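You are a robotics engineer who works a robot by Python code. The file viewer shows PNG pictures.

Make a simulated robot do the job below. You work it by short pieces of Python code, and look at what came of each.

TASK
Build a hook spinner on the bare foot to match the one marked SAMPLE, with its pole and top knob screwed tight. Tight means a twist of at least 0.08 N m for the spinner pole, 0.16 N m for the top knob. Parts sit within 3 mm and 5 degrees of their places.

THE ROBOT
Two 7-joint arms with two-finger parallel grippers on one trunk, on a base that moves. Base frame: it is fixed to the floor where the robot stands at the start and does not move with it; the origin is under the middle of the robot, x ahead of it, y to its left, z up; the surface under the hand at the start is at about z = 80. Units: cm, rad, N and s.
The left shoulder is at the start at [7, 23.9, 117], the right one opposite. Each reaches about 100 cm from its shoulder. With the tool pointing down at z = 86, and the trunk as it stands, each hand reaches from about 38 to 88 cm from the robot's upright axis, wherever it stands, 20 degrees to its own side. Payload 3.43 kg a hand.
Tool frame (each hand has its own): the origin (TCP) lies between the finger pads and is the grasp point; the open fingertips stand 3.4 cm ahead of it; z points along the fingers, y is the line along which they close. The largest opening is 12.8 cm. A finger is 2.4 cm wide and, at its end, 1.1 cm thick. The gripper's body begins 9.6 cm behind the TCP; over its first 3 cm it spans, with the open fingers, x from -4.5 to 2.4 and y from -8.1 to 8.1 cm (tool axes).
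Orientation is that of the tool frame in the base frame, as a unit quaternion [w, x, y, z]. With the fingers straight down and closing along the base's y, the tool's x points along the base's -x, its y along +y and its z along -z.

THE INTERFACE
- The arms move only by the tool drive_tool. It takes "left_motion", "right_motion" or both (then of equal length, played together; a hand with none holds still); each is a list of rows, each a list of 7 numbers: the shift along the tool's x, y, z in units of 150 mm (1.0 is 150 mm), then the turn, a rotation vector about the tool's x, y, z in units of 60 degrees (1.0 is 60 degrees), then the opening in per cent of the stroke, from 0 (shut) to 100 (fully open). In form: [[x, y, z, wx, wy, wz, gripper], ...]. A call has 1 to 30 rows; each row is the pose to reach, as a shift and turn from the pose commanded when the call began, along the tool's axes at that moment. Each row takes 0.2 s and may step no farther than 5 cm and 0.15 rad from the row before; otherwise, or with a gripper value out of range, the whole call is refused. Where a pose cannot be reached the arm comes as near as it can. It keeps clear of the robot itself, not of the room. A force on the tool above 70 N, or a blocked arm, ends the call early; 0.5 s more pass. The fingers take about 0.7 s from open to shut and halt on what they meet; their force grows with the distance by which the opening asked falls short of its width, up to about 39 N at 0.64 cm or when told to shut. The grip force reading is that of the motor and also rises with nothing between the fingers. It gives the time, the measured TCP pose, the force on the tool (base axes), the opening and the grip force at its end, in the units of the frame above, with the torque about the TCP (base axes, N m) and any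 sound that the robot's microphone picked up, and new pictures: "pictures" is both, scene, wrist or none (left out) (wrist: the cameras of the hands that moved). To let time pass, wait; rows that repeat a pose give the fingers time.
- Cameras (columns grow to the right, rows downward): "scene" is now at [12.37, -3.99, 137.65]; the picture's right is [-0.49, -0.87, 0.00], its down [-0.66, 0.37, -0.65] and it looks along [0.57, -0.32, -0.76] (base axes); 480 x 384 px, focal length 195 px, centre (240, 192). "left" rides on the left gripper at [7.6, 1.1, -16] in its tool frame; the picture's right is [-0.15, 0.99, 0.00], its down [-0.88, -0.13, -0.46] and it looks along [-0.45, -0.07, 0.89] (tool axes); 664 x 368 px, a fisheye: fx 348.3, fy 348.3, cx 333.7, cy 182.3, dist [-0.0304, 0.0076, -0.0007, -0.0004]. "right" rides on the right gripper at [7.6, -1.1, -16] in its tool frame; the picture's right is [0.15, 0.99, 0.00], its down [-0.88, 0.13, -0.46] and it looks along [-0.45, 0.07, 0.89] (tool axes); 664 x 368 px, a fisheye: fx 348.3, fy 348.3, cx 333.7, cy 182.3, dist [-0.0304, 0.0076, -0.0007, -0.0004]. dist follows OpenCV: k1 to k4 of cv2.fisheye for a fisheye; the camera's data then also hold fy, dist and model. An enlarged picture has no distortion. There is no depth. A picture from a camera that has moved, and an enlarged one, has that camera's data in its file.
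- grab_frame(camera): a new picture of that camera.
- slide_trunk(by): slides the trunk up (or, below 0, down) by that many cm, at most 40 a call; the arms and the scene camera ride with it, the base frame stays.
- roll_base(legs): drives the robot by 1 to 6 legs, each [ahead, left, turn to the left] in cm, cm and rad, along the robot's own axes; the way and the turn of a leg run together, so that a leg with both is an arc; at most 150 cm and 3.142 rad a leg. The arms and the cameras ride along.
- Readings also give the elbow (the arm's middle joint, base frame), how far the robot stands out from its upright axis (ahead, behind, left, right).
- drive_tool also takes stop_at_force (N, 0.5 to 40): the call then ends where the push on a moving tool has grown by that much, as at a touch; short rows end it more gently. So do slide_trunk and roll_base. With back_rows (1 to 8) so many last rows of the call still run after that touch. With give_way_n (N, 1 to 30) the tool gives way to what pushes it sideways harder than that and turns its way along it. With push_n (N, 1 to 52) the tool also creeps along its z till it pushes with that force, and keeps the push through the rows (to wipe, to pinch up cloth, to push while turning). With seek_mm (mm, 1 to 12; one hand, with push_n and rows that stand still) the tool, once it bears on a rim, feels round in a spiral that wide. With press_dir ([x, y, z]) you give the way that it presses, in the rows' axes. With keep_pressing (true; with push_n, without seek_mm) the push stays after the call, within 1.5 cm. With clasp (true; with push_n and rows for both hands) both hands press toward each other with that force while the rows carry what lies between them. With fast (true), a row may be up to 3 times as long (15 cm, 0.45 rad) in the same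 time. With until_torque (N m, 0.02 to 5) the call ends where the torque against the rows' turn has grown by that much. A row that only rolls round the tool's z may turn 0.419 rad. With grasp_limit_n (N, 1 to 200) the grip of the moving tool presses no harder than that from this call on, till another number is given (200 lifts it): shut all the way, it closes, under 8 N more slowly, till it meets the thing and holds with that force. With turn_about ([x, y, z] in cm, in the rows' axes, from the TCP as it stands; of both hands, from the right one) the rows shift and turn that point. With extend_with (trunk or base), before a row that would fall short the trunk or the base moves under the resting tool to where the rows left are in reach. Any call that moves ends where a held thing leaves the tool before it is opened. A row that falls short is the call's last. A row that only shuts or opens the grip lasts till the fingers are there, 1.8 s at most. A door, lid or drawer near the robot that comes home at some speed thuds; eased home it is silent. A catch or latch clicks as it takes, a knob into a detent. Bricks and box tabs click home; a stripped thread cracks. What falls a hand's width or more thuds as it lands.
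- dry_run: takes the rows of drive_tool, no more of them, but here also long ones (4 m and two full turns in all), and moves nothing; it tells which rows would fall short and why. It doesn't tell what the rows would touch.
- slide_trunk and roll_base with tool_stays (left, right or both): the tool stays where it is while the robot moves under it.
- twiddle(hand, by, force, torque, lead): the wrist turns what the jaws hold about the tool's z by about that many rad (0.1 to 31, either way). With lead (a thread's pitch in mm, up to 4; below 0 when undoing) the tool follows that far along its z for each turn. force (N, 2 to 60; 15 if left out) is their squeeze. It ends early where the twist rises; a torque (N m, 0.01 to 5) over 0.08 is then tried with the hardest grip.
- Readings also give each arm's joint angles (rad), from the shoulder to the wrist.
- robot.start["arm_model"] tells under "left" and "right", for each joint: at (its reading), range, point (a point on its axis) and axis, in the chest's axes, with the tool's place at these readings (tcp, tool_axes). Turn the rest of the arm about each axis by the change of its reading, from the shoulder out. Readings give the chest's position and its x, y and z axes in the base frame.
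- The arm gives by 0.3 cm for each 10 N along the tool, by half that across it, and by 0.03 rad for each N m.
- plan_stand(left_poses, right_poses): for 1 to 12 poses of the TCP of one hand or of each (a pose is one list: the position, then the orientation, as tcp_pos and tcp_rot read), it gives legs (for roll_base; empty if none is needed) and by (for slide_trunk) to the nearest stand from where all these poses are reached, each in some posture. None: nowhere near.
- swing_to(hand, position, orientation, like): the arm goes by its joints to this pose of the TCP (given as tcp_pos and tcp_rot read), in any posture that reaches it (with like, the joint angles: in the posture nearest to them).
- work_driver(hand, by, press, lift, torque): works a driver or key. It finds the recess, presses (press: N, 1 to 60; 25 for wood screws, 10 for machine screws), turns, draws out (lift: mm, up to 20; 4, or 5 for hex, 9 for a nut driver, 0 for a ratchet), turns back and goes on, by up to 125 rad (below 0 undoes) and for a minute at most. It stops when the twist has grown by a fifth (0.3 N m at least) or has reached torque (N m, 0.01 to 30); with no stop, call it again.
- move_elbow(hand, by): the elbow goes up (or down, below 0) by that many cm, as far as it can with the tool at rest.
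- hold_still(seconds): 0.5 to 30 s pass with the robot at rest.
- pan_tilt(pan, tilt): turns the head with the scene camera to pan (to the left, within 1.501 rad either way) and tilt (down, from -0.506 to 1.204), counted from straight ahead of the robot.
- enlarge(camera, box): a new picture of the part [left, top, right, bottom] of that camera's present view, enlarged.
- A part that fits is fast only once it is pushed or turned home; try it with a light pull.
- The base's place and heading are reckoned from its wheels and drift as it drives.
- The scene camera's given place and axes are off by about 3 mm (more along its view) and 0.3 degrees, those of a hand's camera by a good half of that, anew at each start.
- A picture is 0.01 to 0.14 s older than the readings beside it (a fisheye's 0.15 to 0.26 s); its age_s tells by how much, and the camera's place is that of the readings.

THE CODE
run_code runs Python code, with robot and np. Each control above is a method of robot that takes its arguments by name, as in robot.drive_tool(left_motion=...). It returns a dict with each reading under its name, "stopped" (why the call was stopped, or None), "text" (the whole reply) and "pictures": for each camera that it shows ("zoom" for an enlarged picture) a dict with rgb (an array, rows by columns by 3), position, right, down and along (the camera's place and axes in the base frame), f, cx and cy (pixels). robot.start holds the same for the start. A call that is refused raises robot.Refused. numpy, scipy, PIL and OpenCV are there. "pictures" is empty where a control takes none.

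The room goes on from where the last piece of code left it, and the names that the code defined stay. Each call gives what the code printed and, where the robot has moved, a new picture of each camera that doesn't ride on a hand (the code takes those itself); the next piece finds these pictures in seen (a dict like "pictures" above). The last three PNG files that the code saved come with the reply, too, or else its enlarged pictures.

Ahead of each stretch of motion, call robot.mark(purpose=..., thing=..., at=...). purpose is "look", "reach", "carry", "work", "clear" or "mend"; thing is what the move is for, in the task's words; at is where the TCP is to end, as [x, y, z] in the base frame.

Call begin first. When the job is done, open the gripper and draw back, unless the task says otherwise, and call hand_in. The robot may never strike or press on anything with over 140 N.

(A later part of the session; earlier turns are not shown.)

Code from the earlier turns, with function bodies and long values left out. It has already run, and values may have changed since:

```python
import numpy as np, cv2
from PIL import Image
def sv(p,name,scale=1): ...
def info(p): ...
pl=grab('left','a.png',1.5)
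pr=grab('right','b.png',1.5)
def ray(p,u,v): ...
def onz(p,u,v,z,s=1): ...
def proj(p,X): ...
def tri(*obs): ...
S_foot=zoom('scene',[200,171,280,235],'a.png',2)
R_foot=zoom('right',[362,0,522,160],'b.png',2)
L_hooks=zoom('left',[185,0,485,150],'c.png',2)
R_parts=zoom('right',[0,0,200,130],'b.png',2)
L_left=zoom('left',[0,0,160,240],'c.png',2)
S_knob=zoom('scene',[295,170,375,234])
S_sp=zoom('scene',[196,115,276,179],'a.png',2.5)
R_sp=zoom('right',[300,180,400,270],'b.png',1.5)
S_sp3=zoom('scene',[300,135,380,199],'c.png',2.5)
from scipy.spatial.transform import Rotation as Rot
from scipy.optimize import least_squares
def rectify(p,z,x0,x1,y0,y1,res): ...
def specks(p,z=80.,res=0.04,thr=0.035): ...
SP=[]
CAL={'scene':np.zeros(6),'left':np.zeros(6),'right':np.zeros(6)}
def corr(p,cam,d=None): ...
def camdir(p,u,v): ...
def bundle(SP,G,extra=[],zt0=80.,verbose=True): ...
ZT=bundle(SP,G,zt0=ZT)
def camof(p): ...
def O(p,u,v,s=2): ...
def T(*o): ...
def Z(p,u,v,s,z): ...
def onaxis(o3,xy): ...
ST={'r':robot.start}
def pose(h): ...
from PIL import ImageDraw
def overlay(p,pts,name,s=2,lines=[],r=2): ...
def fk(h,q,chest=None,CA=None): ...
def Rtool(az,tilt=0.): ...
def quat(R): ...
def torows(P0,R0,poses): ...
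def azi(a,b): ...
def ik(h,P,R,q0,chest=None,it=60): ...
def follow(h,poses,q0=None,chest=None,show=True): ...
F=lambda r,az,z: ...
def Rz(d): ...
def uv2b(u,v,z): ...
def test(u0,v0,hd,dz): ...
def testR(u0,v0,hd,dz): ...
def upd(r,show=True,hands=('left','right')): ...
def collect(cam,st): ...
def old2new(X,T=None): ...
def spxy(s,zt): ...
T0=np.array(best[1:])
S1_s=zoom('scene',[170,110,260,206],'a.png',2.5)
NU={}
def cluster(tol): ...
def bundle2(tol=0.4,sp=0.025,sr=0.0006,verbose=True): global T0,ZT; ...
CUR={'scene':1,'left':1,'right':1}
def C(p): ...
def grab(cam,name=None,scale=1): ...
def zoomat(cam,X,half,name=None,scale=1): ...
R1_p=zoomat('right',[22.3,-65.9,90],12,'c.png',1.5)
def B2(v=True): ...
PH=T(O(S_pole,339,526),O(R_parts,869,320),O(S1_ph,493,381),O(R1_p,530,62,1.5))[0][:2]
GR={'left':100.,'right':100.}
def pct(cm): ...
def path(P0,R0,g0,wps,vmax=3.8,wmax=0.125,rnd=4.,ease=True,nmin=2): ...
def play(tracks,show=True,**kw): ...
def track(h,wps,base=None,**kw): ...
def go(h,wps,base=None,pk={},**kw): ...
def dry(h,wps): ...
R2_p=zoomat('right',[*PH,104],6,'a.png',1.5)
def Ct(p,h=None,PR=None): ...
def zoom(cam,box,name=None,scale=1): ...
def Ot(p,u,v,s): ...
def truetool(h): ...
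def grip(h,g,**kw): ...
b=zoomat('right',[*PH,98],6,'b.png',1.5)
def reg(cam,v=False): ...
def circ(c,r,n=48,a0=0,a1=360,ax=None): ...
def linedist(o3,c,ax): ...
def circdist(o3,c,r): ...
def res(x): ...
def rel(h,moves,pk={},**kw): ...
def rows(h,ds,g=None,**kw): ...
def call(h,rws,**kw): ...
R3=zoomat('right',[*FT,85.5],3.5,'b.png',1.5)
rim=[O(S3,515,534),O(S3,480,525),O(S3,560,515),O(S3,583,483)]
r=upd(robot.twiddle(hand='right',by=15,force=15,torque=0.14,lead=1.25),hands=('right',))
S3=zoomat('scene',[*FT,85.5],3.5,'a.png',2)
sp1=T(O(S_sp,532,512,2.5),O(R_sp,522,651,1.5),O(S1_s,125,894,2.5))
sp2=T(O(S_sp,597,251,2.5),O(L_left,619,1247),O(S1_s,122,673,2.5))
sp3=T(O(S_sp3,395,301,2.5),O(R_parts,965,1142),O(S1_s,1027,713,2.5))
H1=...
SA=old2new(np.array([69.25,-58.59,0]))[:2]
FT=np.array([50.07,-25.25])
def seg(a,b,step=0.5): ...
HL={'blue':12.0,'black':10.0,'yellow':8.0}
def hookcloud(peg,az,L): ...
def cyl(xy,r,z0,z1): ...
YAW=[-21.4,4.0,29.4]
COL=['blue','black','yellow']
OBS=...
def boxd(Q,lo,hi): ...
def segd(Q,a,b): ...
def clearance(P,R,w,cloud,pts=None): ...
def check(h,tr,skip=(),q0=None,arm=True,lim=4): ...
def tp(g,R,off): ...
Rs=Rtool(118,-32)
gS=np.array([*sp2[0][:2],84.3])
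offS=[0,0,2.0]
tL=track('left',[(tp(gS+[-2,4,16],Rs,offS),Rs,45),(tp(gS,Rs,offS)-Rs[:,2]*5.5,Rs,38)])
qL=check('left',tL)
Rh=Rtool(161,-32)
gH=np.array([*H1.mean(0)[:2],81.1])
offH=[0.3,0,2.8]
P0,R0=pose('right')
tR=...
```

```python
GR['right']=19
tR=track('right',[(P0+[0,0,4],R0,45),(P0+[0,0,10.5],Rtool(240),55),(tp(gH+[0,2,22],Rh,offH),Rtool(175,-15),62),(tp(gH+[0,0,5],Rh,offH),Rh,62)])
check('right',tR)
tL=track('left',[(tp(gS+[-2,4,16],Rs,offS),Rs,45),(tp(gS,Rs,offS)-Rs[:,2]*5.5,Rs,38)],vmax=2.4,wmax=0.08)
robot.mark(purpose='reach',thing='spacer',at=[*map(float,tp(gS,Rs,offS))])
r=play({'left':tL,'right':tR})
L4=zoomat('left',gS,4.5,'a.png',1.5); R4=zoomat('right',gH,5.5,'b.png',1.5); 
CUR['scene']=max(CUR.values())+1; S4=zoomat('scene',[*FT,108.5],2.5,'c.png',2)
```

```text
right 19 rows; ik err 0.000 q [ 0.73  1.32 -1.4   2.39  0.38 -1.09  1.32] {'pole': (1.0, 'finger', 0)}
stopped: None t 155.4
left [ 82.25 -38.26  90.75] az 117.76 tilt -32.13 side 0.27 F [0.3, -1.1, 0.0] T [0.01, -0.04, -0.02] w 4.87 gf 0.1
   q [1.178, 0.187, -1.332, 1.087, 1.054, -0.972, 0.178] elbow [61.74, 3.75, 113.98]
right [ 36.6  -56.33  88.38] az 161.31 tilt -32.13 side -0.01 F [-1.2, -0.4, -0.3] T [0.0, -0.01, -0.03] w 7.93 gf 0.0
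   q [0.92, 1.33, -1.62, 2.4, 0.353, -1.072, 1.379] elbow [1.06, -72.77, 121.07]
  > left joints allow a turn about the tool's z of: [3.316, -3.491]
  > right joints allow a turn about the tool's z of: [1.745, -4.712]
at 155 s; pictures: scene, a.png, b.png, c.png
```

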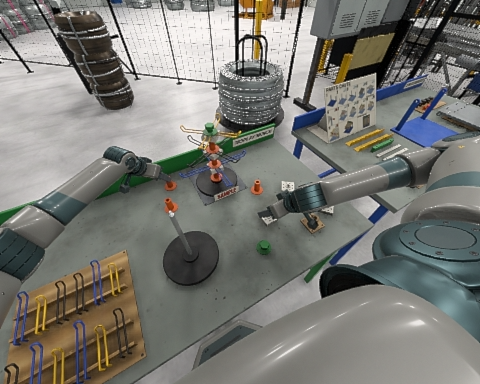

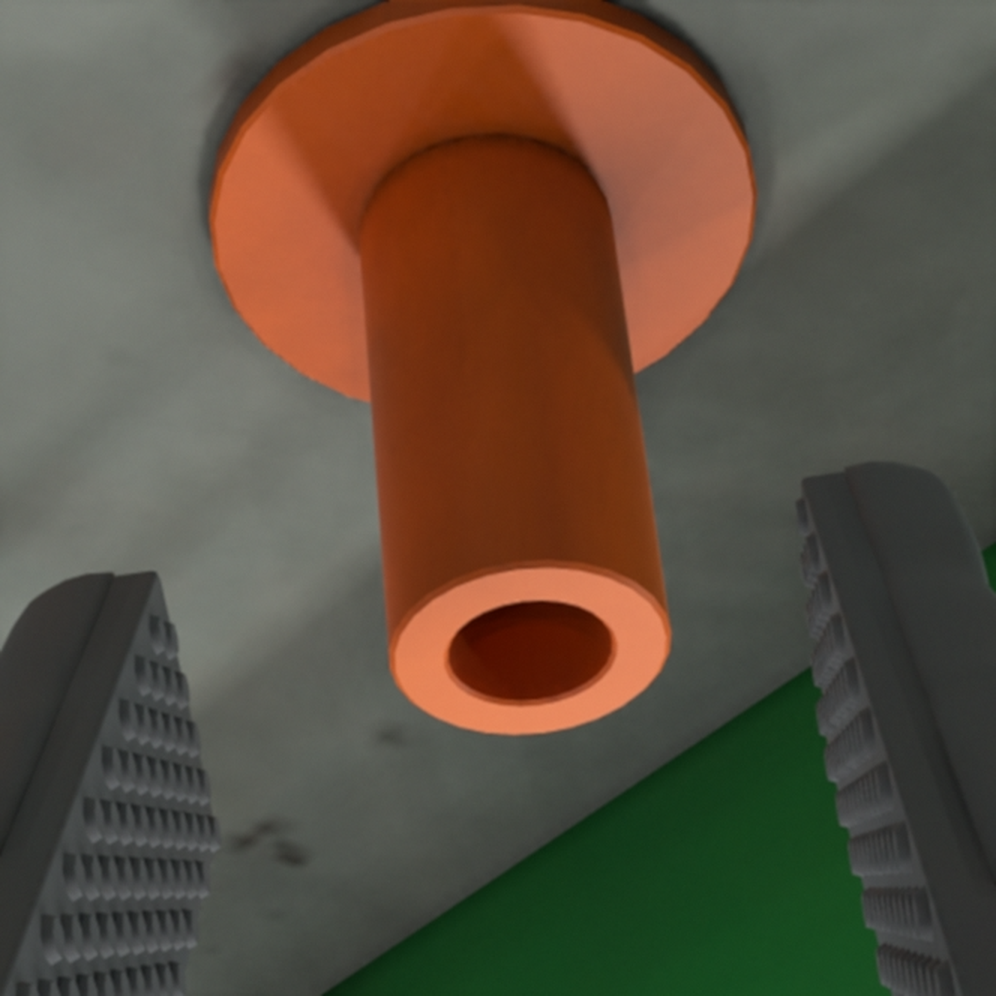

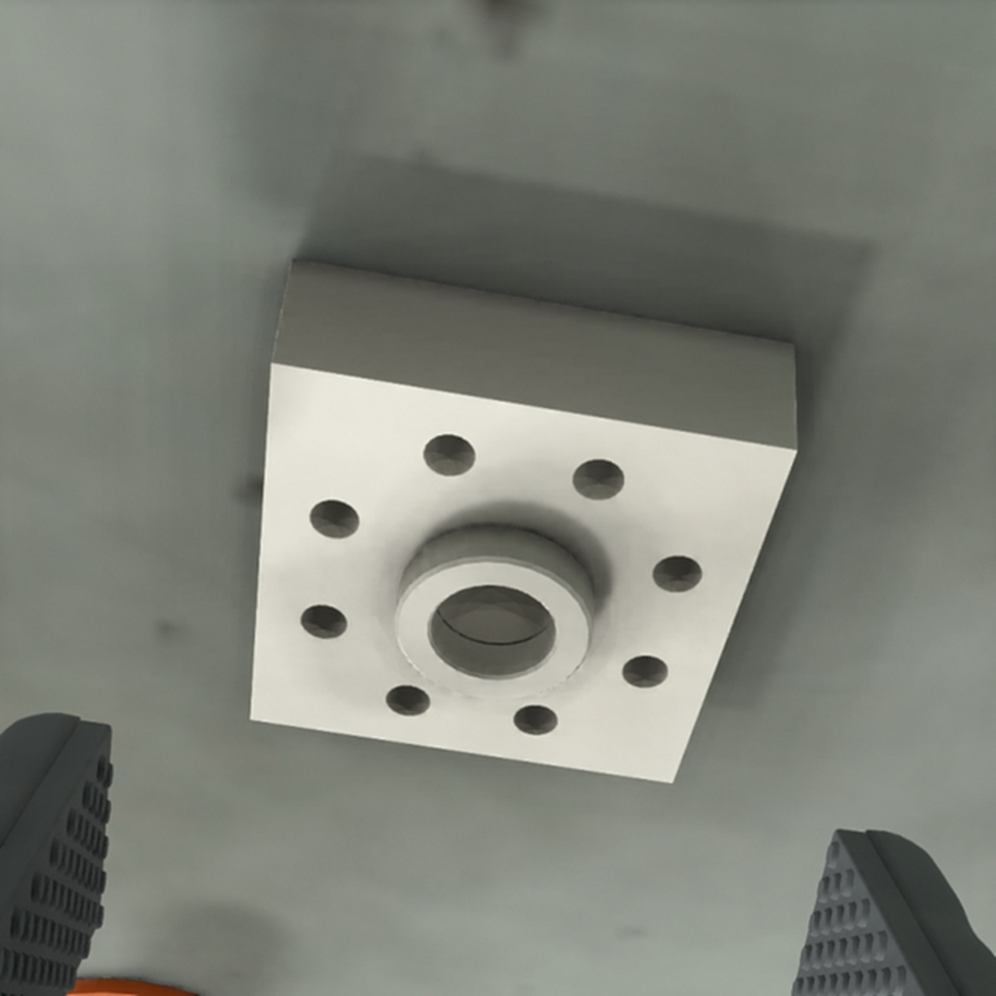

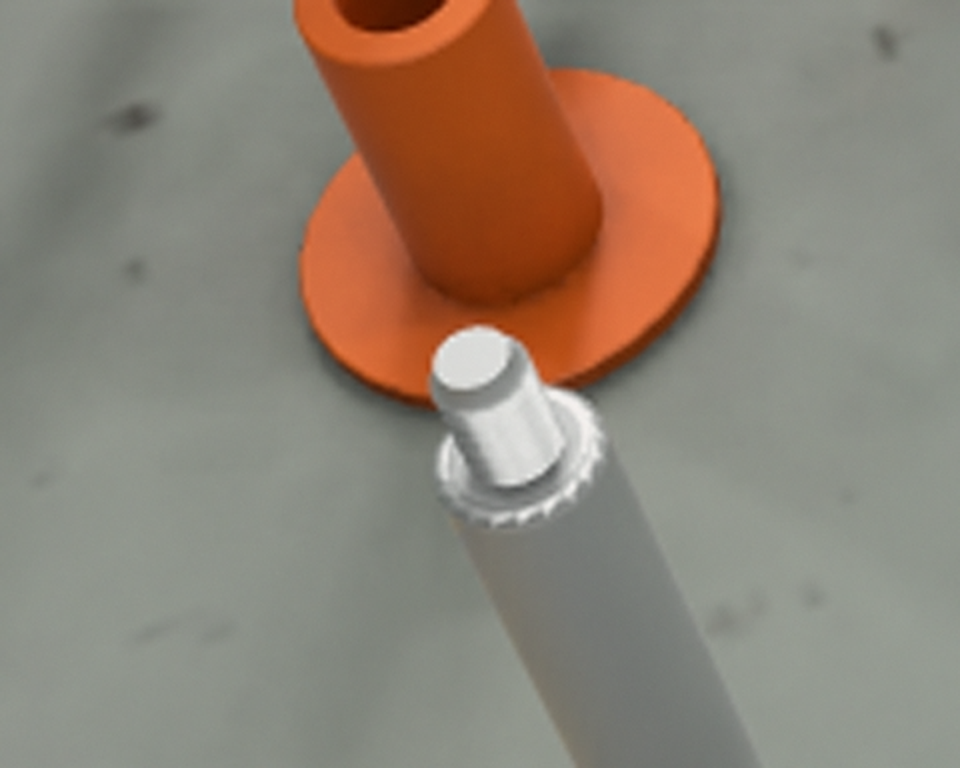

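```python
def edgefit(model,x0,pics,ranges=(14,8,4,3),sig=None,minc=6,name=None,s=1.5,show=0):
    """pics: list of (rgb, camera dict); model(x,cam)->list of Nx3 polylines"""
    x=np.array(x0,float); x00=x.copy()
    ims=[cv2.GaussianBlur(im.astype(np.float32),(0,0),1.0) for im,_ in pics]
    for rg in ranges:
        meas=[]
        for im,(_,q) in zip(ims,pics):
            Ls=model(x,q); U=[];N=[]
            for L in Ls:
                uv=proj(q,L); t=np.gradient(uv,axis=0); t/=np.linalg.norm(t,axis=1)[:,None]+1e-9; U.append(uv); N.append(np.stack([-t[:,1],t[:,0]],1))
            U=np.vstack(U);N=np.vstack(N); o=np.arange(-rg-1,rg+1.01,0.5)
            S=(U[:,None]+o[None,:,None]*N[:,None]).astype(np.float32)
            v=cv2.remap(im,S[...,0],S[...,1],cv2.INTER_LINEAR,borderMode=cv2.BORDER_REPLICATE)
            g=np.linalg.norm(v[:,2:]-v[:,:-2],axis=2); oo=o[1:-1]
            k=np.clip(np.argmax(g*np.exp(-0.5*(oo/(rg*0.9))**2),axis=1),1,len(oo)-2); i=np.arange(len(k))
            for _ in range(3): k=np.clip(k+(g[i,k+1]>g[i,k])-(g[i,k-1]>g[i,k])*1,1,len(oo)-2)
            den=g[i,k-1]-2*g[i,k]+g[i,k+1]; dk=np.clip(0.5*(g[i,k-1]-g[i,k+1])/np.where(den==0,-1,den),-1,1)
            ok=(g[i,k]>minc)&(k>1)&(k<len(oo)-2)&(U[:,0]>2)&(U[:,1]>2)&(U[:,0]<im.shape[1]-3)&(U[:,1]<im.shape[0]-3)
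            meas.append((U+(oo[k]+0.5*dk)[:,None]*N,N,ok))
        def res(x):
            r=[(((proj(q,np.vstack(model(x,q)))-M)*N).sum(1))[ok] for (M,N,ok),(_,q) in zip(meas,pics)]
            return np.concatenate(r+([] if sig is None else [(x-x00)/np.array(sig)]))
        sol=least_squares(res,x,loss='cauchy',f_scale=max(0.6,rg/5),x_scale='jac'); x=sol.x
    r=sol.fun; stat=(round(float(np.median(np.abs(r))),2),round(float(np.mean(np.abs(r)<1)),2),int(sum(m[2].sum() for m in meas)),int(sum(len(m[2]) for m in meas)))
    if name:
        out=[]
        for im,q in pics:
            I=Image.fromarray(im); I=I.resize((int(I.width*s),int(I.height*s)),Image.LANCZOS); d=ImageDraw.Draw(I)
            for L in model(x,q):
                for u,v in (proj(q,L)+.5)*s-.5: d.ellipse([u-1,v-1,u+1,v+1],fill=(255,0,255))
            out.append(I)
        W=Image.new('RGB',(sum(i.width for i in out),max(i.height for i in out))); xx=0
        for I in out: W.paste(I,(xx,0)); xx+=I.width
        W.save(name)
    return x,stat
def frame(x): return Rot.from_rotvec(x[3:6]).as_matrix(),x[:3]
def cylsil(c,ax,r,t0,t1,cam,n=12):
    v=cam-c; v=v-ax*(v@ax); D=np.linalg.norm(v); v/=D; w=np.cross(ax,v); ca=r/D; sa=np.sqrt(1-ca*ca)
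    return [c+r*(ca*v+sg*sa*w)+np.linspace(t0,t1,n)[:,None]*ax for sg in(1,-1)]
def arc(c,ax,r,cam,a0,a1,n=24):
    v=cam-c; v=v-ax*(v@ax); v/=np.linalg.norm(v); w=np.cross(ax,v); t=np.radians(np.linspace(a0,a1,n))
    return c+r*(np.cos(t)[:,None]*v+np.sin(t)[:,None]*w)
def spacer_model(c,ax,cam,H=5.8,ro=1.27,ri=0.765,rf=2.8,tf=0.3):
    """c: bottom centre"""
    return [arc(c+ax*H,ax,ri,cam,0,345),arc(c+ax*H,ax,ro-0.02,cam,100,260,14)]+cylsil(c,ax,ro,1.5,H-0.3,cam)+[arc(c,ax,rf,cam,-70,70),arc(c+ax*tf,ax,rf,cam,100,135,8),arc(c+ax*tf,ax,rf,cam,-135,-100,8)]
for cam in('left','right','scene'): collect(cam,CUR[cam])
B2()
up=np.array([0,0,1.])
S4b=zoomat('scene',gS,5)
x,st=edgefit(lambda x,q:spacer_model(x[:3],up,q['position'],*x[3:]),[*gS[:2],80.0,5.8,1.27,0.765,2.8,0.3],[(L4['rgb'],C(L4)),(S4b['rgb'],C(S4b))],name='a.png',s=1.2); print(x,st)
SPD=x[3:].copy(); sp2b=x[:3].copy()
def hub_model(x,q,a=2.05,b=0.85,hw=2.9,rh=0.29,R=None):
    R=Rz(x[3]) if R is None else R; c=x[:3]; out=[]
    for k in range(4):
        Rk=R@Rz(90*k)
        out.append(c+seg([hw,-hw+.2,0],[hw,hw-.2,0],0.4)@Rk.T)
        for sg in(1,-1): out.append(c+circ([a,sg*b,0],rh,12,0,330)@Rk.T)
    return out
R4b=zoomat('scene',gH,5)
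x,st=edgefit(lambda x,q:hub_model(x,q,*x[4:]),[*H1.mean(0),-19.4,2.05,0.85,2.9,0.29],[(R4['rgb'],C(R4))],sig=[1,1,.01,10,1,1,1,1],name='b.png',s=1.2); print(x,st)
HD=x[4:].copy(); hub1=x[:4].copy()
print('pole top',onaxis(O(S4,472,357),FT))
print(truetool('left')[0]-pose('left')[0],truetool('right')[0]-pose('right')[0])
print('left fingertips',[onz(*Ot(L4,*uv,1.5),3.4) for uv in [(156,572),(803,479)]],'right',[onz(*Ot(R4,*uv,1.5),3.4) for uv in [(110,725),(836,830)]])
```

```text
186 groups; med res 0.0063 zt 80.127 +- 0.090 T0 [-0.129  0.083  0.042]
scene [ 0.108 -0.196  0.601] [-0.184 -0.201  0.277] sd [0.091 0.078 0.12 ] [0.035 0.049 0.053]
left [ 0.13   0.082 -0.177] [0.001 0.211 0.056] sd [0.087 0.075 0.091] [0.039 0.049 0.055]
right [0.051 0.104 0.01 ] [-0.021  0.137 -0.021] sd [0.084 0.08  0.089] [0.031 0.041 0.052]
('left', 0) 80 [ 0.051  0.014 -0.079] [ 0.031 -0.013 -0.068]
('left', 1) 102 [-0.024  0.043  0.018] [0.017 0.08  0.085]
('left', 14) 20 [ 0.001 -0.039  0.039] [-0.048 -0.018 -0.004]
('right', 0) 83 [-0.027  0.032 -0.099] [-0.008 -0.008  0.04 ]
('right', 1) 87 [0.019 0.001 0.182] [0.051 0.16  0.074]
('right', 2) 78 [ 0.06  -0.01   0.072] [-0.008 -0.027 -0.072]
('right', 6) 94 [ 0.04  -0.021 -0.012] [-0.086 -0.08  -0.032]
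('right', 15) 57 [-0.08   0.02  -0.141] [ 0.047 -0.015 -0.014]
('scene', 0) 141 [ 0.008 -0.041  0.008] [0.007 0.025 0.036]
('scene', 1) 122 [0.002 0.005 0.001] [-0.008 -0.012 -0.002]
('scene', 7) 113 [-0.003  0.005 -0.003] [-0.013 -0.014 -0.006]
('scene', 16) 110 [0.002 0.015 0.006] [-0.004 -0.017 -0.003]
[ 84.375 -41.998  80.406   5.439   1.293   0.751   2.776   0.031] (0.4, 0.9, 162, 204)
Traceback (most recent call last):
  File "code34", line 61, in <module>
    x,st=edgefit(lambda x,q:hub_model(x,q,*x[4:]),[*H1.mean(0),-19.4,2.05,0.85,2.9,0.29],[(R4['rgb'],C(R4))],sig=[1,1,.01,10,1,1,1,1],name='b.png',s=1.2); print(x,st)
         ~~~~~~~^^^^^^^^^^^^^^^^^^^^^^^^^^^^^^^^^^^^^^^^^^^^^^^^^^^^^^^^^^^^^^^^^^^^^^^^^^^^^^^^^^^^^^^^^^^^^^^^^^^^^^^^^^^^^^^^^^^^^^^^^^^^^^^^^^^^^^^^^
  File "code34", line 24, in edgefit
    sol=least_squares(res,x,loss='cauchy',f_scale=max(0.6,rg/5),x_scale='jac'); x=sol.x
  File "code34", line 22, in res
    r=[(((proj(q,np.vstack(model(x,q)))-M)*N).sum(1))[ok] for (M,N,ok),(_,q) in zip(meas,pics)]
          ~~~~~~~~~~~~~~~~~~~~~~~~~~~~~^~
ValueError: operands could not be broadcast together with shapes (308,2) (152,2)
at 155 s; pictures: a.png
```

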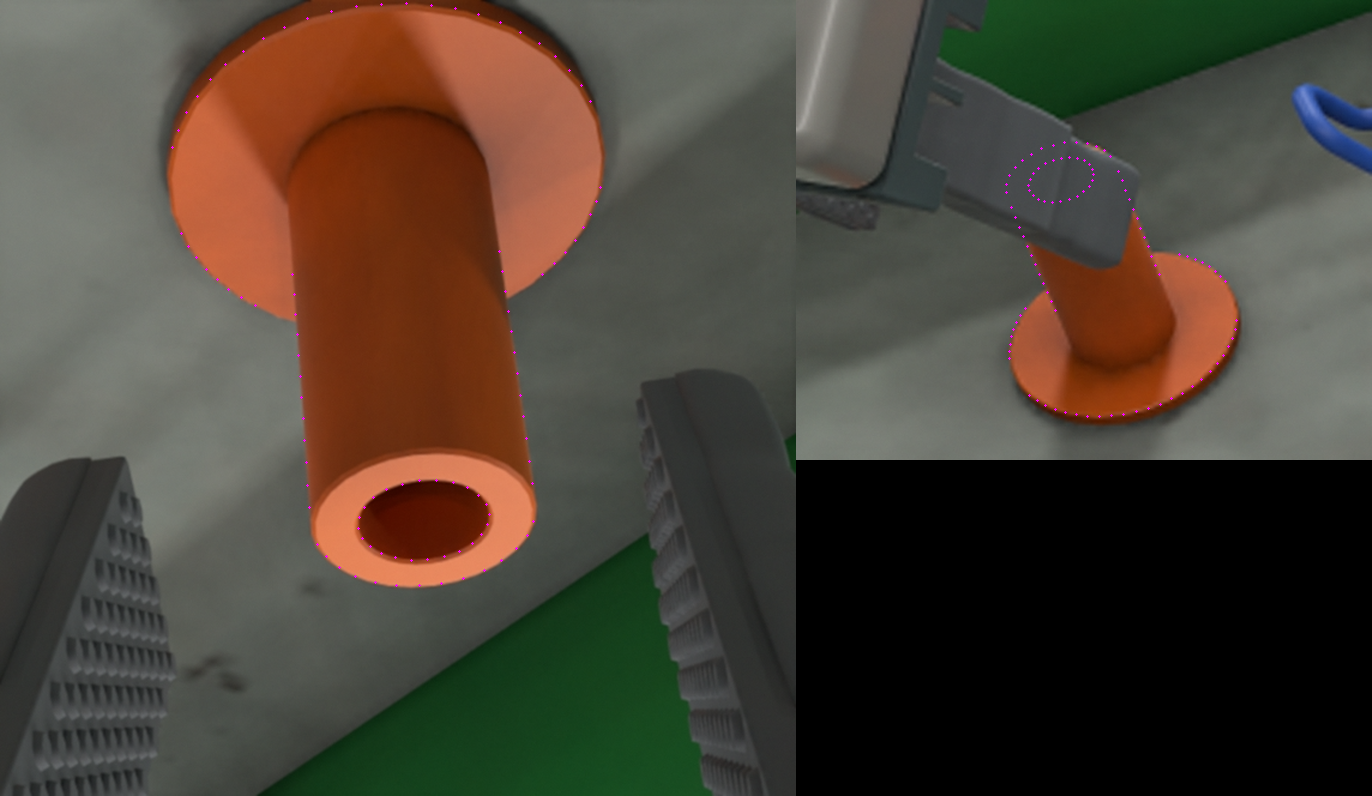

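```python
def lin(a,b,n): a,b=np.array(a,float),np.array(b,float); return a+np.linspace(0,1,n)[:,None]*(b-a)
def spacer_model(c,ax,cam,H=5.74,ro=1.293,ri=0.751,rf=2.776,tf=0.3,low=1.2,high=5.4):
    return [arc(c+ax*H,ax,ri,cam,0,345),arc(c+ax*H,ax,ro-0.02,cam,100,260,14)]+cylsil(c,ax,ro,low,high,cam)+[arc(c+ax*tf,ax,rf,cam,-135,135,40)]
sp2b=np.array([84.375,-41.998,80.106])
def hub_model(x,q,a=2.05,b=0.85,hw=2.9,rh=0.29,R=None):
    R=Rz(x[3]) if R is None else R; c=x[:3]; out=[]
    for k in range(4):
        Rk=R@Rz(90*k)
        out.append(c+lin([hw,-hw+.2,0],[hw,hw-.2,0],14)@Rk.T)
        for sg in(1,-1): out.append(c+circ([a,sg*b,0],rh,12,0,330)@Rk.T)
    return out
R4b=zoomat('scene',gH,5)
x,st=edgefit(lambda x,q:hub_model(x,q,*x[4:]),[*H1.mean(0)[:2],81.9,-19.4,2.05,0.85,2.9,0.29],[(R4['rgb'],C(R4))],ranges=(20,12,8,4,3),sig=[1,1,.003,10,1,1,1,1],name='b.png',s=1.2); print(x,st)
HD=x[4:].copy(); hub1=x[:4].copy()
print('pole top',onaxis(O(S4,472,357),FT))
print(truetool('left')[0]-pose('left')[0],truetool('right')[0]-pose('right')[0])
print('left fingertips',[onz(*Ot(L4,*uv,1.5),3.4) for uv in [(156,572),(803,479)]],'right',[onz(*Ot(R4,*uv,1.5),3.4) for uv in [(110,725),(836,830)]])
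print(T(O(S_foot,486,306),O(R_foot,640,821),O(L_left,548,695)))
```

```text
[ 37.937 -56.564  81.9   -19.268   2.047   0.848   2.893   0.288] (0.07, 1.0, 152, 152)
pole top (array([ 50.079, -25.223, 109.003]), np.float64(0.02860936597179386))
[ 0.007 -0.021 -0.041] [-0.132 -0.054  0.084]
left fingertips [array([ 1.197, -2.524,  3.4  ]), array([1.206, 2.56 , 3.4  ])] right [array([ 0.94 , -3.809,  3.4  ]), array([0.924, 4.323, 3.4  ])]
(array([ 50.092, -25.225,  84.55 ]), array([0.019, 0.015, 0.007]))
at 155 s; pictures: b.png
```

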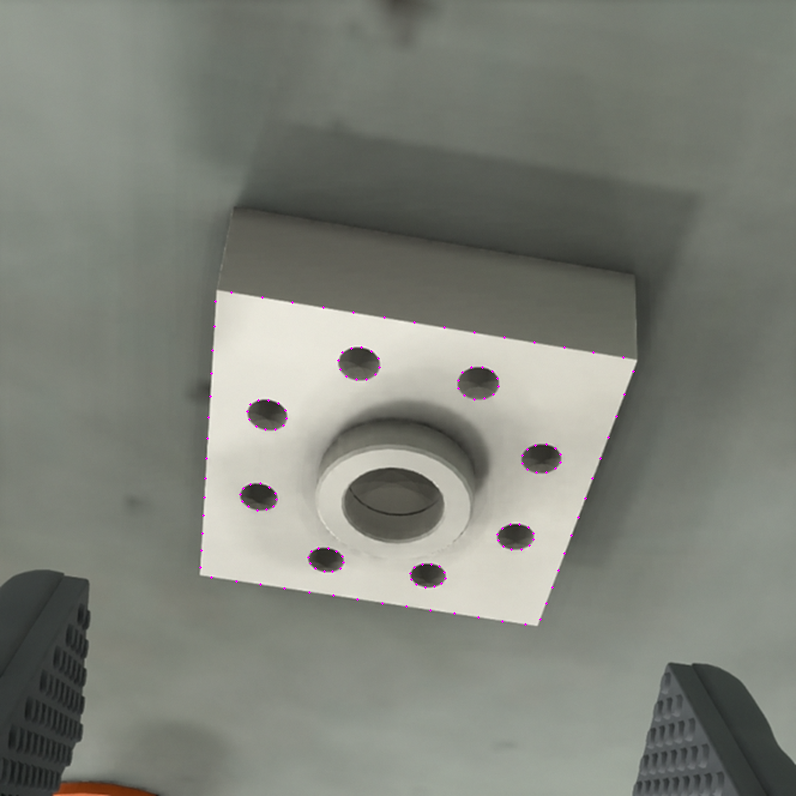

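```python
pl['tool']=(np.array(robot.start['left_tcp_pos']),Rot.from_quat(np.roll(robot.start['left_tcp_rot'],-1)).as_matrix())
pr['tool']=(np.array(robot.start['right_tcp_pos']),Rot.from_quat(np.roll(robot.start['right_tcp_rot'],-1)).as_matrix())
for n,p in [('pr',pr),('R2',R2_p),('b',b),('R3',R3),('R4',R4),('pl',pl),('L4',L4)]:
    try:
        P,R=p['tool']; print(n,R.T@(p['position']-P),R.T@p['along'],R.T@p['right'])
    except Exception as e: print(n,e)
print([onz(*Ot(R2_p,*uv,1.5),3.4) for uv in [(333,531),(711,587)]])
Image.new('RGB',(8,8)).save('a.png')
```

```text
pr [  7.622  -1.03  -15.775] [-0.452  0.067  0.889] [0.147 0.989 0.   ]
R2 [  7.482  -1.185 -15.85 ] [-0.452  0.068  0.889] [ 0.145  0.989 -0.002]
b [  7.606  -1.197 -15.885] [-0.452  0.066  0.889] [0.147 0.989 0.002]
R3 [  7.57   -1.061 -15.88 ] [-0.45   0.069  0.89 ] [ 0.146  0.989 -0.003]
R4 [  7.361  -1.038 -15.924] [-0.451  0.068  0.89 ] [ 0.147  0.989 -0.001]
pl [  7.5     1.105 -15.885] [-0.452 -0.067  0.889] [-0.149  0.989 -0.002]
L4 [  7.567   1.135 -15.941] [-0.449 -0.065  0.891] [-0.145  0.989 -0.001]
[array([ 1.052, -1.895,  3.4  ]), array([1.024, 2.135, 3.4  ])]
at 155 s; pictures: a.png
```

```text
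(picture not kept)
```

```python
MOUNT={}
for h,sg in(('left',1),('right',-1)):
    al=np.array([-0.451,-0.067*sg,0.890]); al/=np.linalg.norm(al); ri=np.array([-0.147*sg,0.989,0]); ri-=al*(al@ri); ri/=np.linalg.norm(ri)
    MOUNT[h]=dict(position=np.array([7.55,1.1*sg,-15.87]),along=al,right=ri,down=np.cross(al,ri))
TOFF={'left':np.zeros(3),'right':np.zeros(3)}
def Ct(p):
    q={k:v for k,v in p.items() if k!='rgb'}; q.update(MOUNT[p['cam']]); q=corr(q,p['cam']); q['position']=q['position']+TOFF[p['cam']]; return q
print('left',[onz(*Ot(L4,*uv,1.5),3.4) for uv in [(156,572),(803,479)]])
print('right',[onz(*Ot(R4,*uv,1.5),3.4) for uv in [(110,725),(836,830)]],[onz(*Ot(R2_p,*uv,1.5),3.4) for uv in [(333,531),(711,587)]])
print('left0',[onz(*Ot(L_hooks,*uv,2),3.4) for uv in [(236,990),(276,1113),(1044,874),(1044,1010)]])
Image.new('RGB',(8,8)).save('a.png')
```

```text
left [array([ 1.164, -2.59 ,  3.4  ]), array([1.167, 2.48 , 3.4  ])]
right [array([ 1.133, -3.888,  3.4  ]), array([1.124, 4.221, 3.4  ])] [array([ 1.128, -1.843,  3.4  ]), array([1.108, 2.19 , 3.4  ])]
left0 [array([ 1.155, -6.559,  3.4  ]), array([-1.103, -6.545,  3.4  ]), array([1.16 , 6.447, 3.4  ]), array([-1.137,  6.426,  3.4  ])]
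at 155 s; pictures: a.png
```

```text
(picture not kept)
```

```python
FING=[(L4,[(156,572),(803,479)],1.5),(R4,[(110,725),(836,830)],1.5)]
def fingres(x):
    out=[]
    for p,uvs,s in FING:
        k=['scene','left','right'].index(p['cam']); q={kk:v for kk,v in p.items() if kk!='rgb'}; q.update(MOUNT[p['cam']]); q=corr(q,p['cam'],x[6*k:6*k+6])
        A=np.array([onz(q,(u+.5)/s-.5,(v+.5)/s-.5,3.4) for u,v in uvs]); out+=[A[:,1].mean()/0.01,(A[:,0].mean()-1.14)/0.03]
    return np.array(out)
FROZEN=[False]
def bundle2(tol=0.35,sp=0.07,sr=0.0012,verbose=True):
    global ZT,T0
    G=cluster(tol); cams=['scene','left','right']
    idx=[i for g in G for i in g]; gid=np.array([k for k,g in enumerate(G) for i in g])
    keys=sorted(set(SP[i][:2] for i in idx)); ki=np.array([keys.index(SP[i][:2]) for i in idx])
    ci=np.array([cams.index(SP[i][0]) for i in idx]); old=np.array([SP[i][1]==0 for i in idx])
    R0=np.array([np.stack([SP[i][2]['right'],SP[i][2]['down'],SP[i][2]['along']],1) for i in idx])
    P0=np.array([SP[i][2]['position'] for i in idx]); D=np.array([camdir(SP[i][2],SP[i][3],SP[i][4]) for i in idx])
    cnt=np.bincount(gid)
    def pts(x):
        d=x[:18].reshape(3,6)[ci]+x[22:].reshape(-1,6)[ki]; Rd=Rot.from_rotvec(d[:,3:]).as_matrix()
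        o=P0+np.einsum('nij,nj->ni',R0,d[:,:3]); dd=np.einsum('nij,njk,nk->ni',R0,Rd,D)
        X=o+dd*((x[18]-o[:,2])/dd[:,2])[:,None]
        X[old]=old2new(X[old],x[19:22])
        M=np.stack([np.bincount(gid,X[:,k])/cnt for k in range(2)],1)
        return X[:,:2]-M[gid]
    sig=np.r_[np.array([[.25,.25,.5,.004,.004,.004]]+[[.15,.15,.2,.0025,.0025,.0025]]*2).ravel(),0.5,1,1,0.02,np.tile([sp]*3+[sr]*3,len(keys))]
    mu=np.zeros(len(sig)); mu[18]=80
    def res(x):
        r=pts(x).ravel()/0.015; r=np.sign(r)*np.sqrt(2*np.log1p(r**2/2))
        return np.r_[r,(x-mu)/sig,fingres(x)]
    x0=np.r_[CAL['scene'],CAL['left'],CAL['right'],ZT,T0,np.concatenate([NU.get(k,np.zeros(6)) for k in keys])]
    s=least_squares(res,x0,x_scale=sig)
    for k,c in enumerate(cams): CAL[c]=s.x[6*k:6*k+6].copy()
    for k,key in enumerate(keys): NU[key]=s.x[22+6*k:28+6*k].copy()
    ZT=s.x[18]; T0=s.x[19:22].copy()
    r=np.linalg.norm(pts(s.x),axis=1); sd=np.sqrt(np.diag(np.linalg.inv(s.jac.T@s.jac)))
    if verbose:
        print(len(G),'groups; med res %.4f zt %.3f +- %.3f'%(np.median(r),ZT,sd[18]),'T0',T0*[1,1,57.3],'fing',fingres(s.x))
        for k,c in enumerate(cams): print(c,CAL[c][:3],np.degrees(CAL[c][3:]),'sd',sd[6*k:6*k+3],np.degrees(sd[6*k+3:6*k+6]))
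bundle2()
def truetool(h):
    g=grab(h); g['st']=CUR[h]; a=C(g); b=Ct(g)
    Ra=np.stack([a['right'],a['down'],a['along']],1); Rb=np.stack([b['right'],b['down'],b['along']],1)
    R=Ra@Rb.T; return a['position']-R@b['position'],R
x,st=edgefit(lambda x,q:spacer_model(x[:3],up,q['position']),[84.35,-42,ZT],[(L4['rgb'],C(L4))],sig=[1,1,0.003]); print(x,st); sp2b=x
Pt,Rt=truetool('left'); print(Pt,pose('left')[0])
gS=np.array([*sp2b[:2],ZT+4.25])
FT=T(O(S_foot,486,306),O(R_foot,640,821),O(L_left,548,695))[0][:2]; print(FT,onaxis(O(S4,472,357),FT))
r=go('left',[(tp(gS,Rs,offS),Rs,33)],base=(Pt,Rt),pk=dict(vmax=1.5))
r=grip('left',0,grasp_limit_n=20)
L5=zoomat('left',gS-[0,0,1],4.8,'a.png',1.2)
```

```text
176 groups; med res 0.0065 zt 80.026 +- 0.070 T0 [-0.156  0.106  0.041] fing [-0.305  0.084  0.399 -0.028]
scene [ 0.203 -0.204  0.568] [-0.183 -0.219  0.253] sd [0.059 0.052 0.106] [0.035 0.046 0.048]
left [ 0.174  0.091 -0.141] [0.002 0.244 0.036] sd [0.018 0.031 0.084] [0.038 0.044 0.051]
right [-0.107  0.072  0.011] [-0.018  0.139 -0.048] sd [0.017 0.029 0.086] [0.03  0.039 0.047]
[ 84.436 -42.06   80.027] (0.32, 0.85, 102, 102)
[ 82.274 -38.214  90.677] [ 82.25 -38.26  90.75]
[ 50.08  -25.288] (array([ 50.08 , -25.288, 108.942]), np.float64(0.00043010066874811634))
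stopped: None t 157.1
left [ 83.72 -41.13  86.15] az 117.98 tilt -32.03 side -0.12 F [-0.5, 1.4, 0.5] T [0.0, 0.0, 0.03] w 4.23 gf 0.1
   q [1.147, 0.04, -1.309, 0.777, 1.105, -0.867, 0.002] elbow [59.61, -2.04, 112.58]
  > left joints allow a turn about the tool's z of: [2.967, -3.491]
stopped: None t 158.3
left [ 83.72 -41.15  86.14] az 118.20 tilt -32.00 side 0.09 F [-0.3, 0.2, 1.7] T [0.04, -0.03, 0.01] w 2.45 gf 19.6
   q [1.148, 0.037, -1.307, 0.768, 1.107, -0.871, -0.003] elbow [59.47, -2.3, 112.74]
  > left joints allow a turn about the tool's z of: [2.967, -3.491]
at 158 s; pictures: scene, a.png
```

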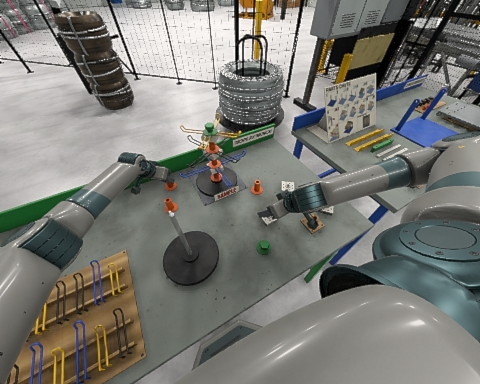

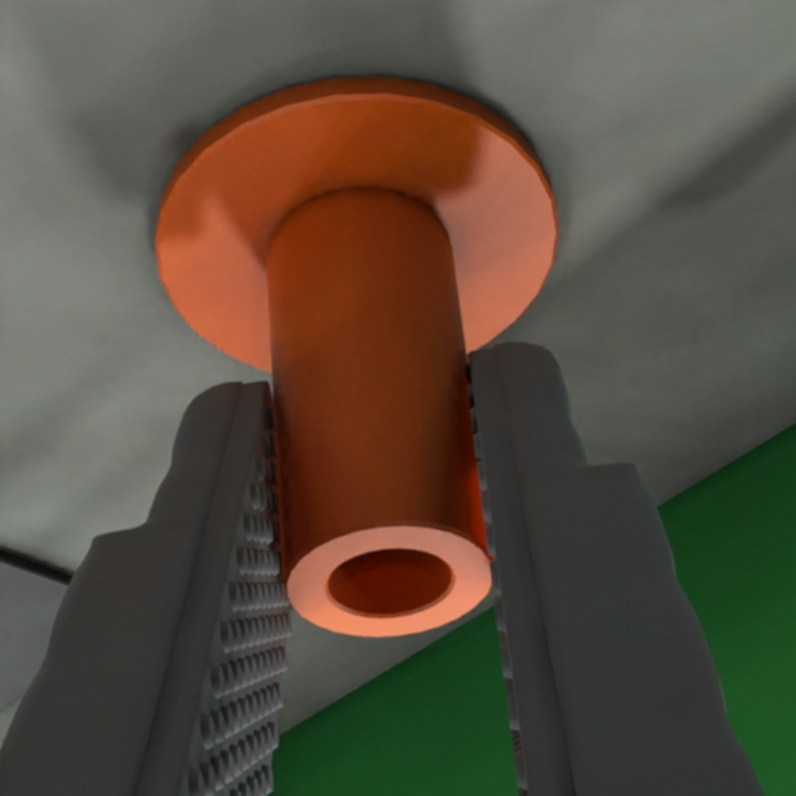

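```python
def axof(a,b,base): return Rot.from_rotvec([a,b,0]).apply(base)
Pt,Rt=truetool('left'); ax0=Rt.T@up; c0=Rt.T@(np.array([*sp2b[:2],ZT])-Pt)
def fit_sp_tool(p,c0,ax0,name=None):
    x,st=edgefit(lambda x,q:spacer_model(x[:3],axof(x[3],x[4],ax0),q['position'],low=0.9,high=2.6),[*c0,0,0],[(p['rgb'],Ct(p))],sig=[1,1,1,.02,.02],name=name,s=1.2)
    ax=axof(x[3],x[4],ax0); print('in hand',x[:3],'axis turn deg',np.degrees(x[3:]),st,'top',x[:3]+5.74*ax); return x[:3],ax
print(c0); cS,axS=fit_sp_tool(L5,c0,ax0,'a.png')
def level(R,ax): return Rot.align_vectors([up],[R@ax])[0].as_matrix()@R
Rs2=level(Rtool(125,-32),axS)
top=np.array([*FT,109.55])
tL=track('left',[(Pt+[-0.5,1,6],Rs,0),(Pt+[-6,6,22],Rs,0),(tp(top+[7,0,3],Rs2,cS),Rs2,0),(tp(top+[0,0,2.2],Rs2,cS),Rs2,0),(tp(top,Rs2,cS),Rs2,0)],base=(Pt,Rt),rnd=5)
tL=(tL[0],tL[1],tL[2]); check('left',(0,0,[(P,R,19) for P,R,g in tL[2]]),skip=('sp2',),lim=6)
print('spacer clear of pole',min(np.linalg.norm(OBS['pole']-(P+R@cS),axis=1).min() for P,R,g in tL[2][:-4]),[np.round(P+R@cS,1) for P,R,g in tL[2][-8:]])
print(dry('left',[(w[0],w[1]) for w in tL[2][::2]]+[(tp([*FT,82.9],Rs2,cS),Rs2)]))
```

```text
[2.319 0.319 5.639]
in hand [ 2.256 -0.019  5.736] axis turn deg [ 0.346 -0.185] (0.36, 0.84, 101, 102) top [-0.753  0.008  0.848]
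left 18 rows; ik err 0.000 q [ 1.46  0.31 -1.23  2.42  1.17 -1.79  1.38] {'sample': (4.5, 'body', 0), 'pole': (3.1, 'finger', 17), 'wall': (3.7, 'finger', 0)}
spacer clear of pole 7.607955701298928 [array([ 67.2, -30.6, 107.5]), array([ 64.2, -29. , 109. ]), array([ 61.3, -27.5, 110.5]), array([ 57.8, -26. , 111.8]), array([ 54.7, -25.3, 112.2]), array([ 50.9, -25.3, 111.6]), array([ 50.1, -25.3, 110.5]), array([ 50.1, -25.3, 109.6])]
every row is in reach
at 158 s; pictures: scene, a.png
```

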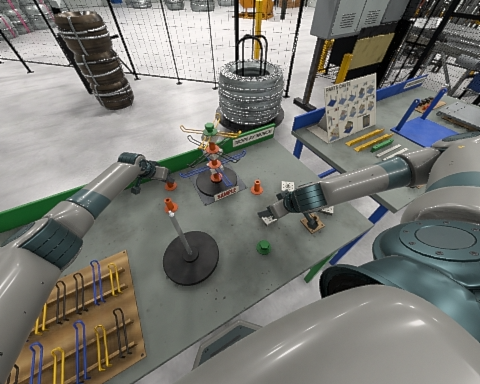

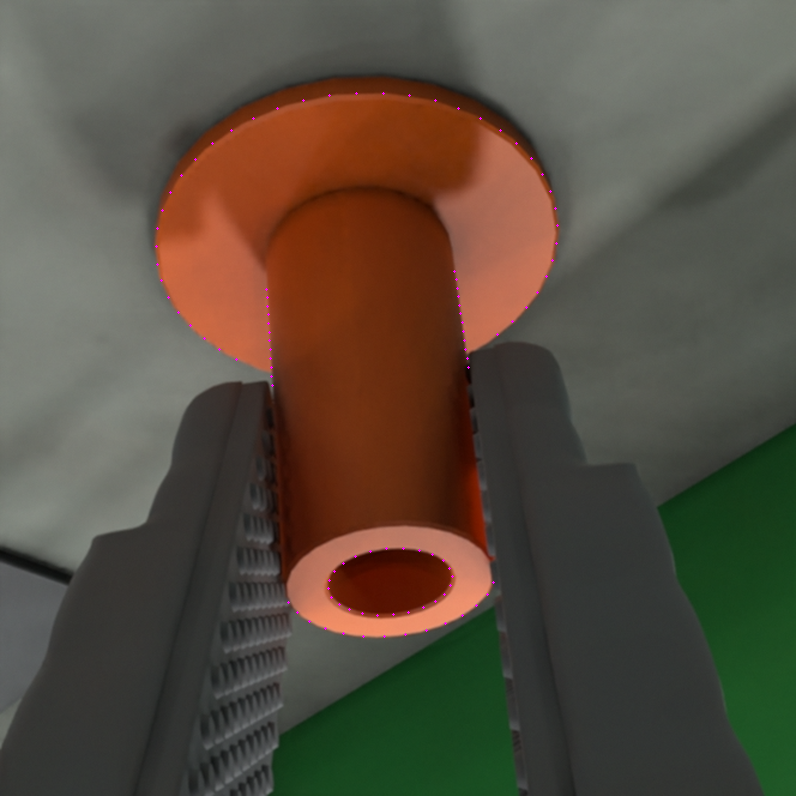

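```python
robot.mark(purpose='carry',thing='spacer',at=[*map(float,tp([*FT,82.9],Rs2,cS))])
r=play({'left':tL})
CUR['scene']=max(CUR.values())+1
L6=zoomat('left',[*FT,109.5],6,'a.png',1.2); S6=zoomat('scene',[*FT,110],5,'b.png',2)
```

```text
stopped: None t 162.6
left [ 49.71 -24.34 115.64] az 125.03 tilt -31.88 side 0.10 F [0.4, -0.2, 0.1] T [0.01, -0.01, 0.01] w 2.45 gf 18.5
   q [1.525, 0.34, -1.292, 2.424, 1.182, -1.71, 1.405] elbow [65.68, 9.09, 128.63]
  > left joints allow a turn about the tool's z of: [5.76, -1.745]
at 163 s; pictures: scene, a.png, b.png
```

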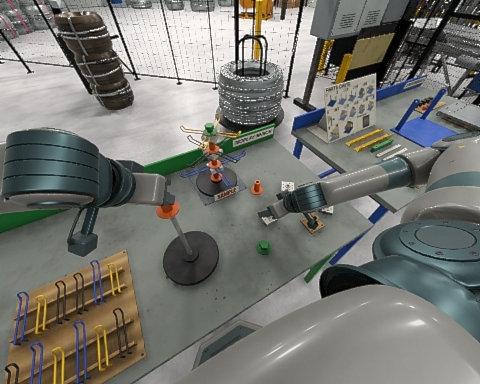

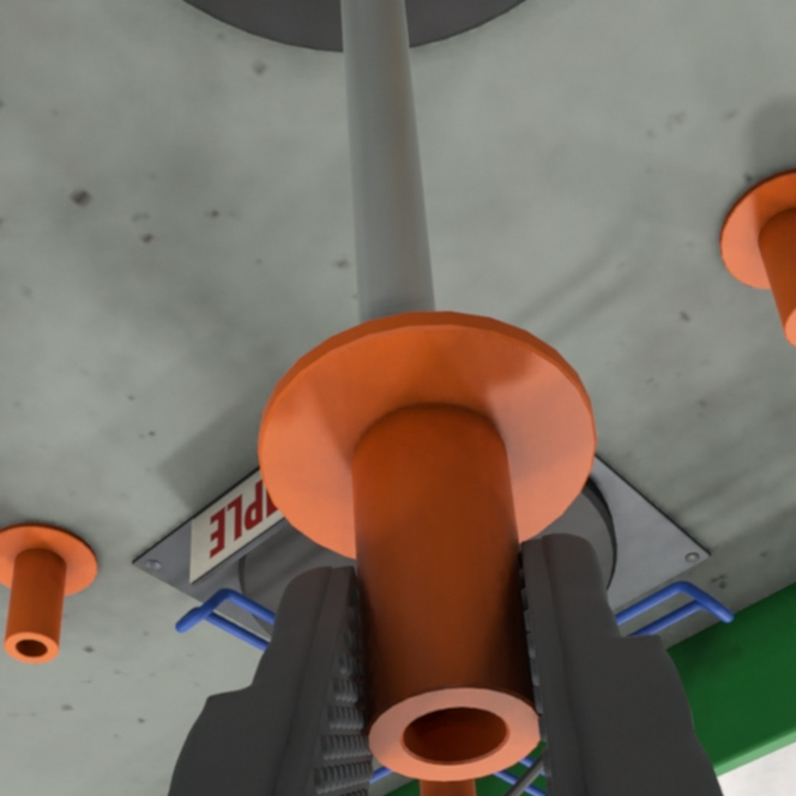

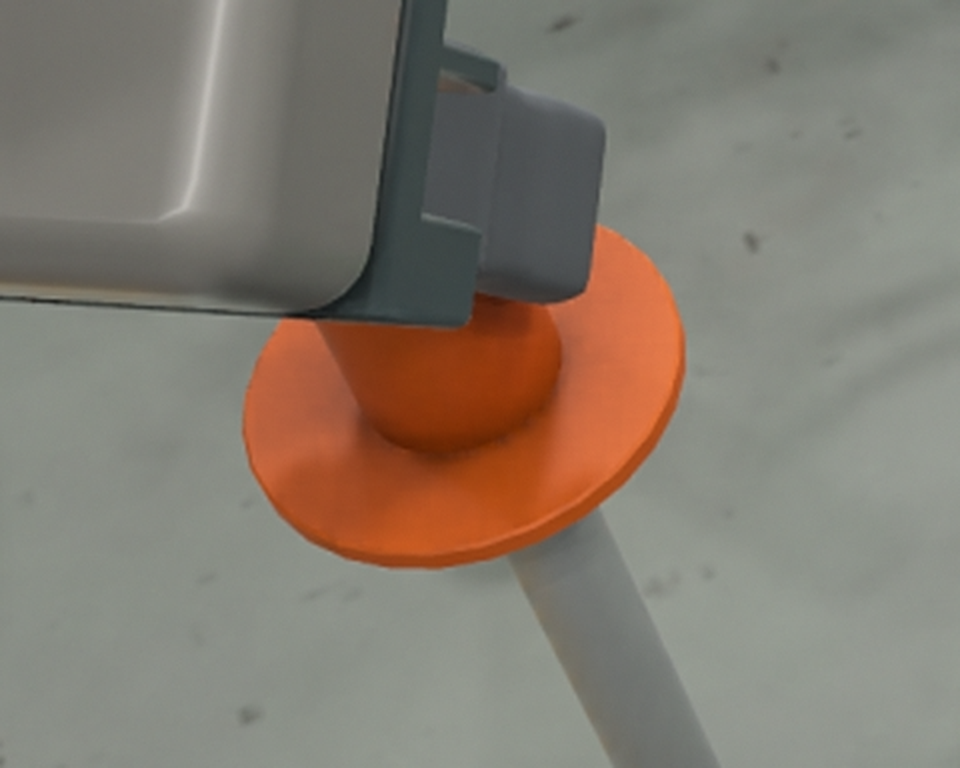

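```python
def pole_model(xy,cam,z0,z1,n=14): return cylsil(np.array([xy[0],xy[1],0.]),up,0.7,z0,z1,cam,n)
def sp_vs_pole(h,pw,ps,cS,axS,zr=(97,104.5),name='a.png'):
    Pt,Rt=truetool(h); c=Pt+Rt@cS; ax=Rt@axS; qs=C(ps); qw=C(pw)
    def model(x,q):
        cam=q['position']; a=axof(x[3],x[4],ax)
        if q is qs: return [arc(x[:3],a,2.776,cam,-75,75,30)]+pole_model(x[5:7],cam,*zr)
        return spacer_model(x[:3],a,cam,low=0.9,high=2.6)+pole_model(x[5:7],cam,*zr)
    x,st=edgefit(model,[*c,0,0,*FT],[(pw['rgb'],qw),(ps['rgb'],qs)],sig=[1,1,1,.01,.01,1,1],name=name,s=1.1)
    a=axof(x[3],x[4],ax); print('pred',c,'fit',x[:3],'axis lean deg',np.degrees(a[:2]),'pole',x[5:7],st,'OFFSET',x[:2]-x[5:7]); return x[:3],a,x[5:7]
c,a,pxy=sp_vs_pole('left',L6,S6,cS,axS)
```

```text
pred [ 50.366 -25.158 109.651] fit [ 50.427 -25.255 109.599] axis lean deg [-0.056  0.421] pole [ 50.068 -25.262] (0.67, 0.62, 173, 188) OFFSET [0.358 0.007]
at 163 s; pictures: a.png
```

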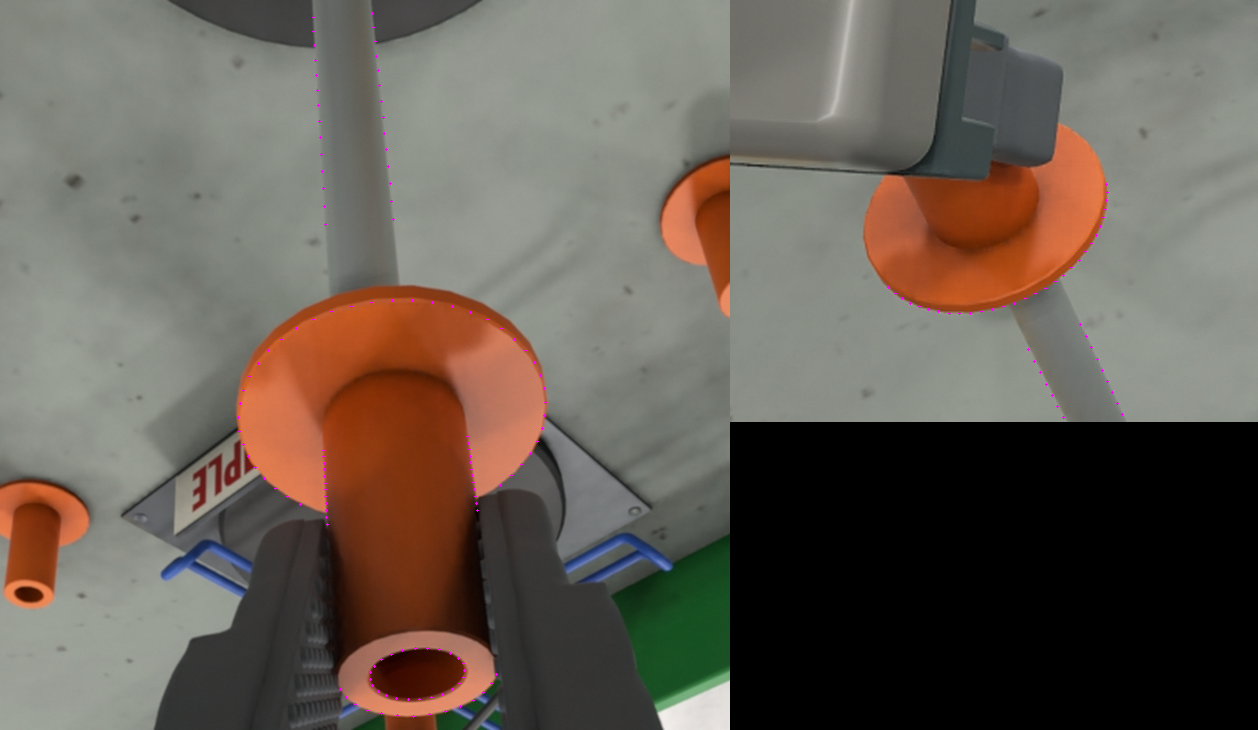

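```python
d=np.array([-0.34,0,0])
r=rows('left',[d*0.6+[0,0,-0.1],d+[0,0,-0.3],d+[0,0,-0.7],d+[0,0,-1.1],d+[0,0,-1.5]],stop_at_force=3)
L6=zoomat('left',[*FT,108.5],6); S6=zoomat('scene',[*FT,108.5],5)
c,a,pxy=sp_vs_pole('left',L6,S6,cS,axS,zr=(96,103))
```

```text
stopped: None t 164.1
left [ 49.31 -24.41 114.14] az 124.89 tilt -31.81 side -0.02 F [0.9, 0.0, 0.0] T [-0.07, -0.01, 0.01] w 2.45 gf 18.9
   q [1.499, 0.335, -1.319, 2.44, 1.138, -1.712, 1.419] elbow [65.84, 9.11, 127.23]
  > left joints allow a turn about the tool's z of: [5.934, -1.745]
pred [ 49.855 -25.324 108.204] fit [ 49.859 -25.329 108.2  ] axis lean deg [0.015 0.285] pole [ 49.874 -25.246] (0.47, 0.68, 154, 188) OFFSET [-0.014 -0.083]
at 164 s; pictures: scene, a.png
```

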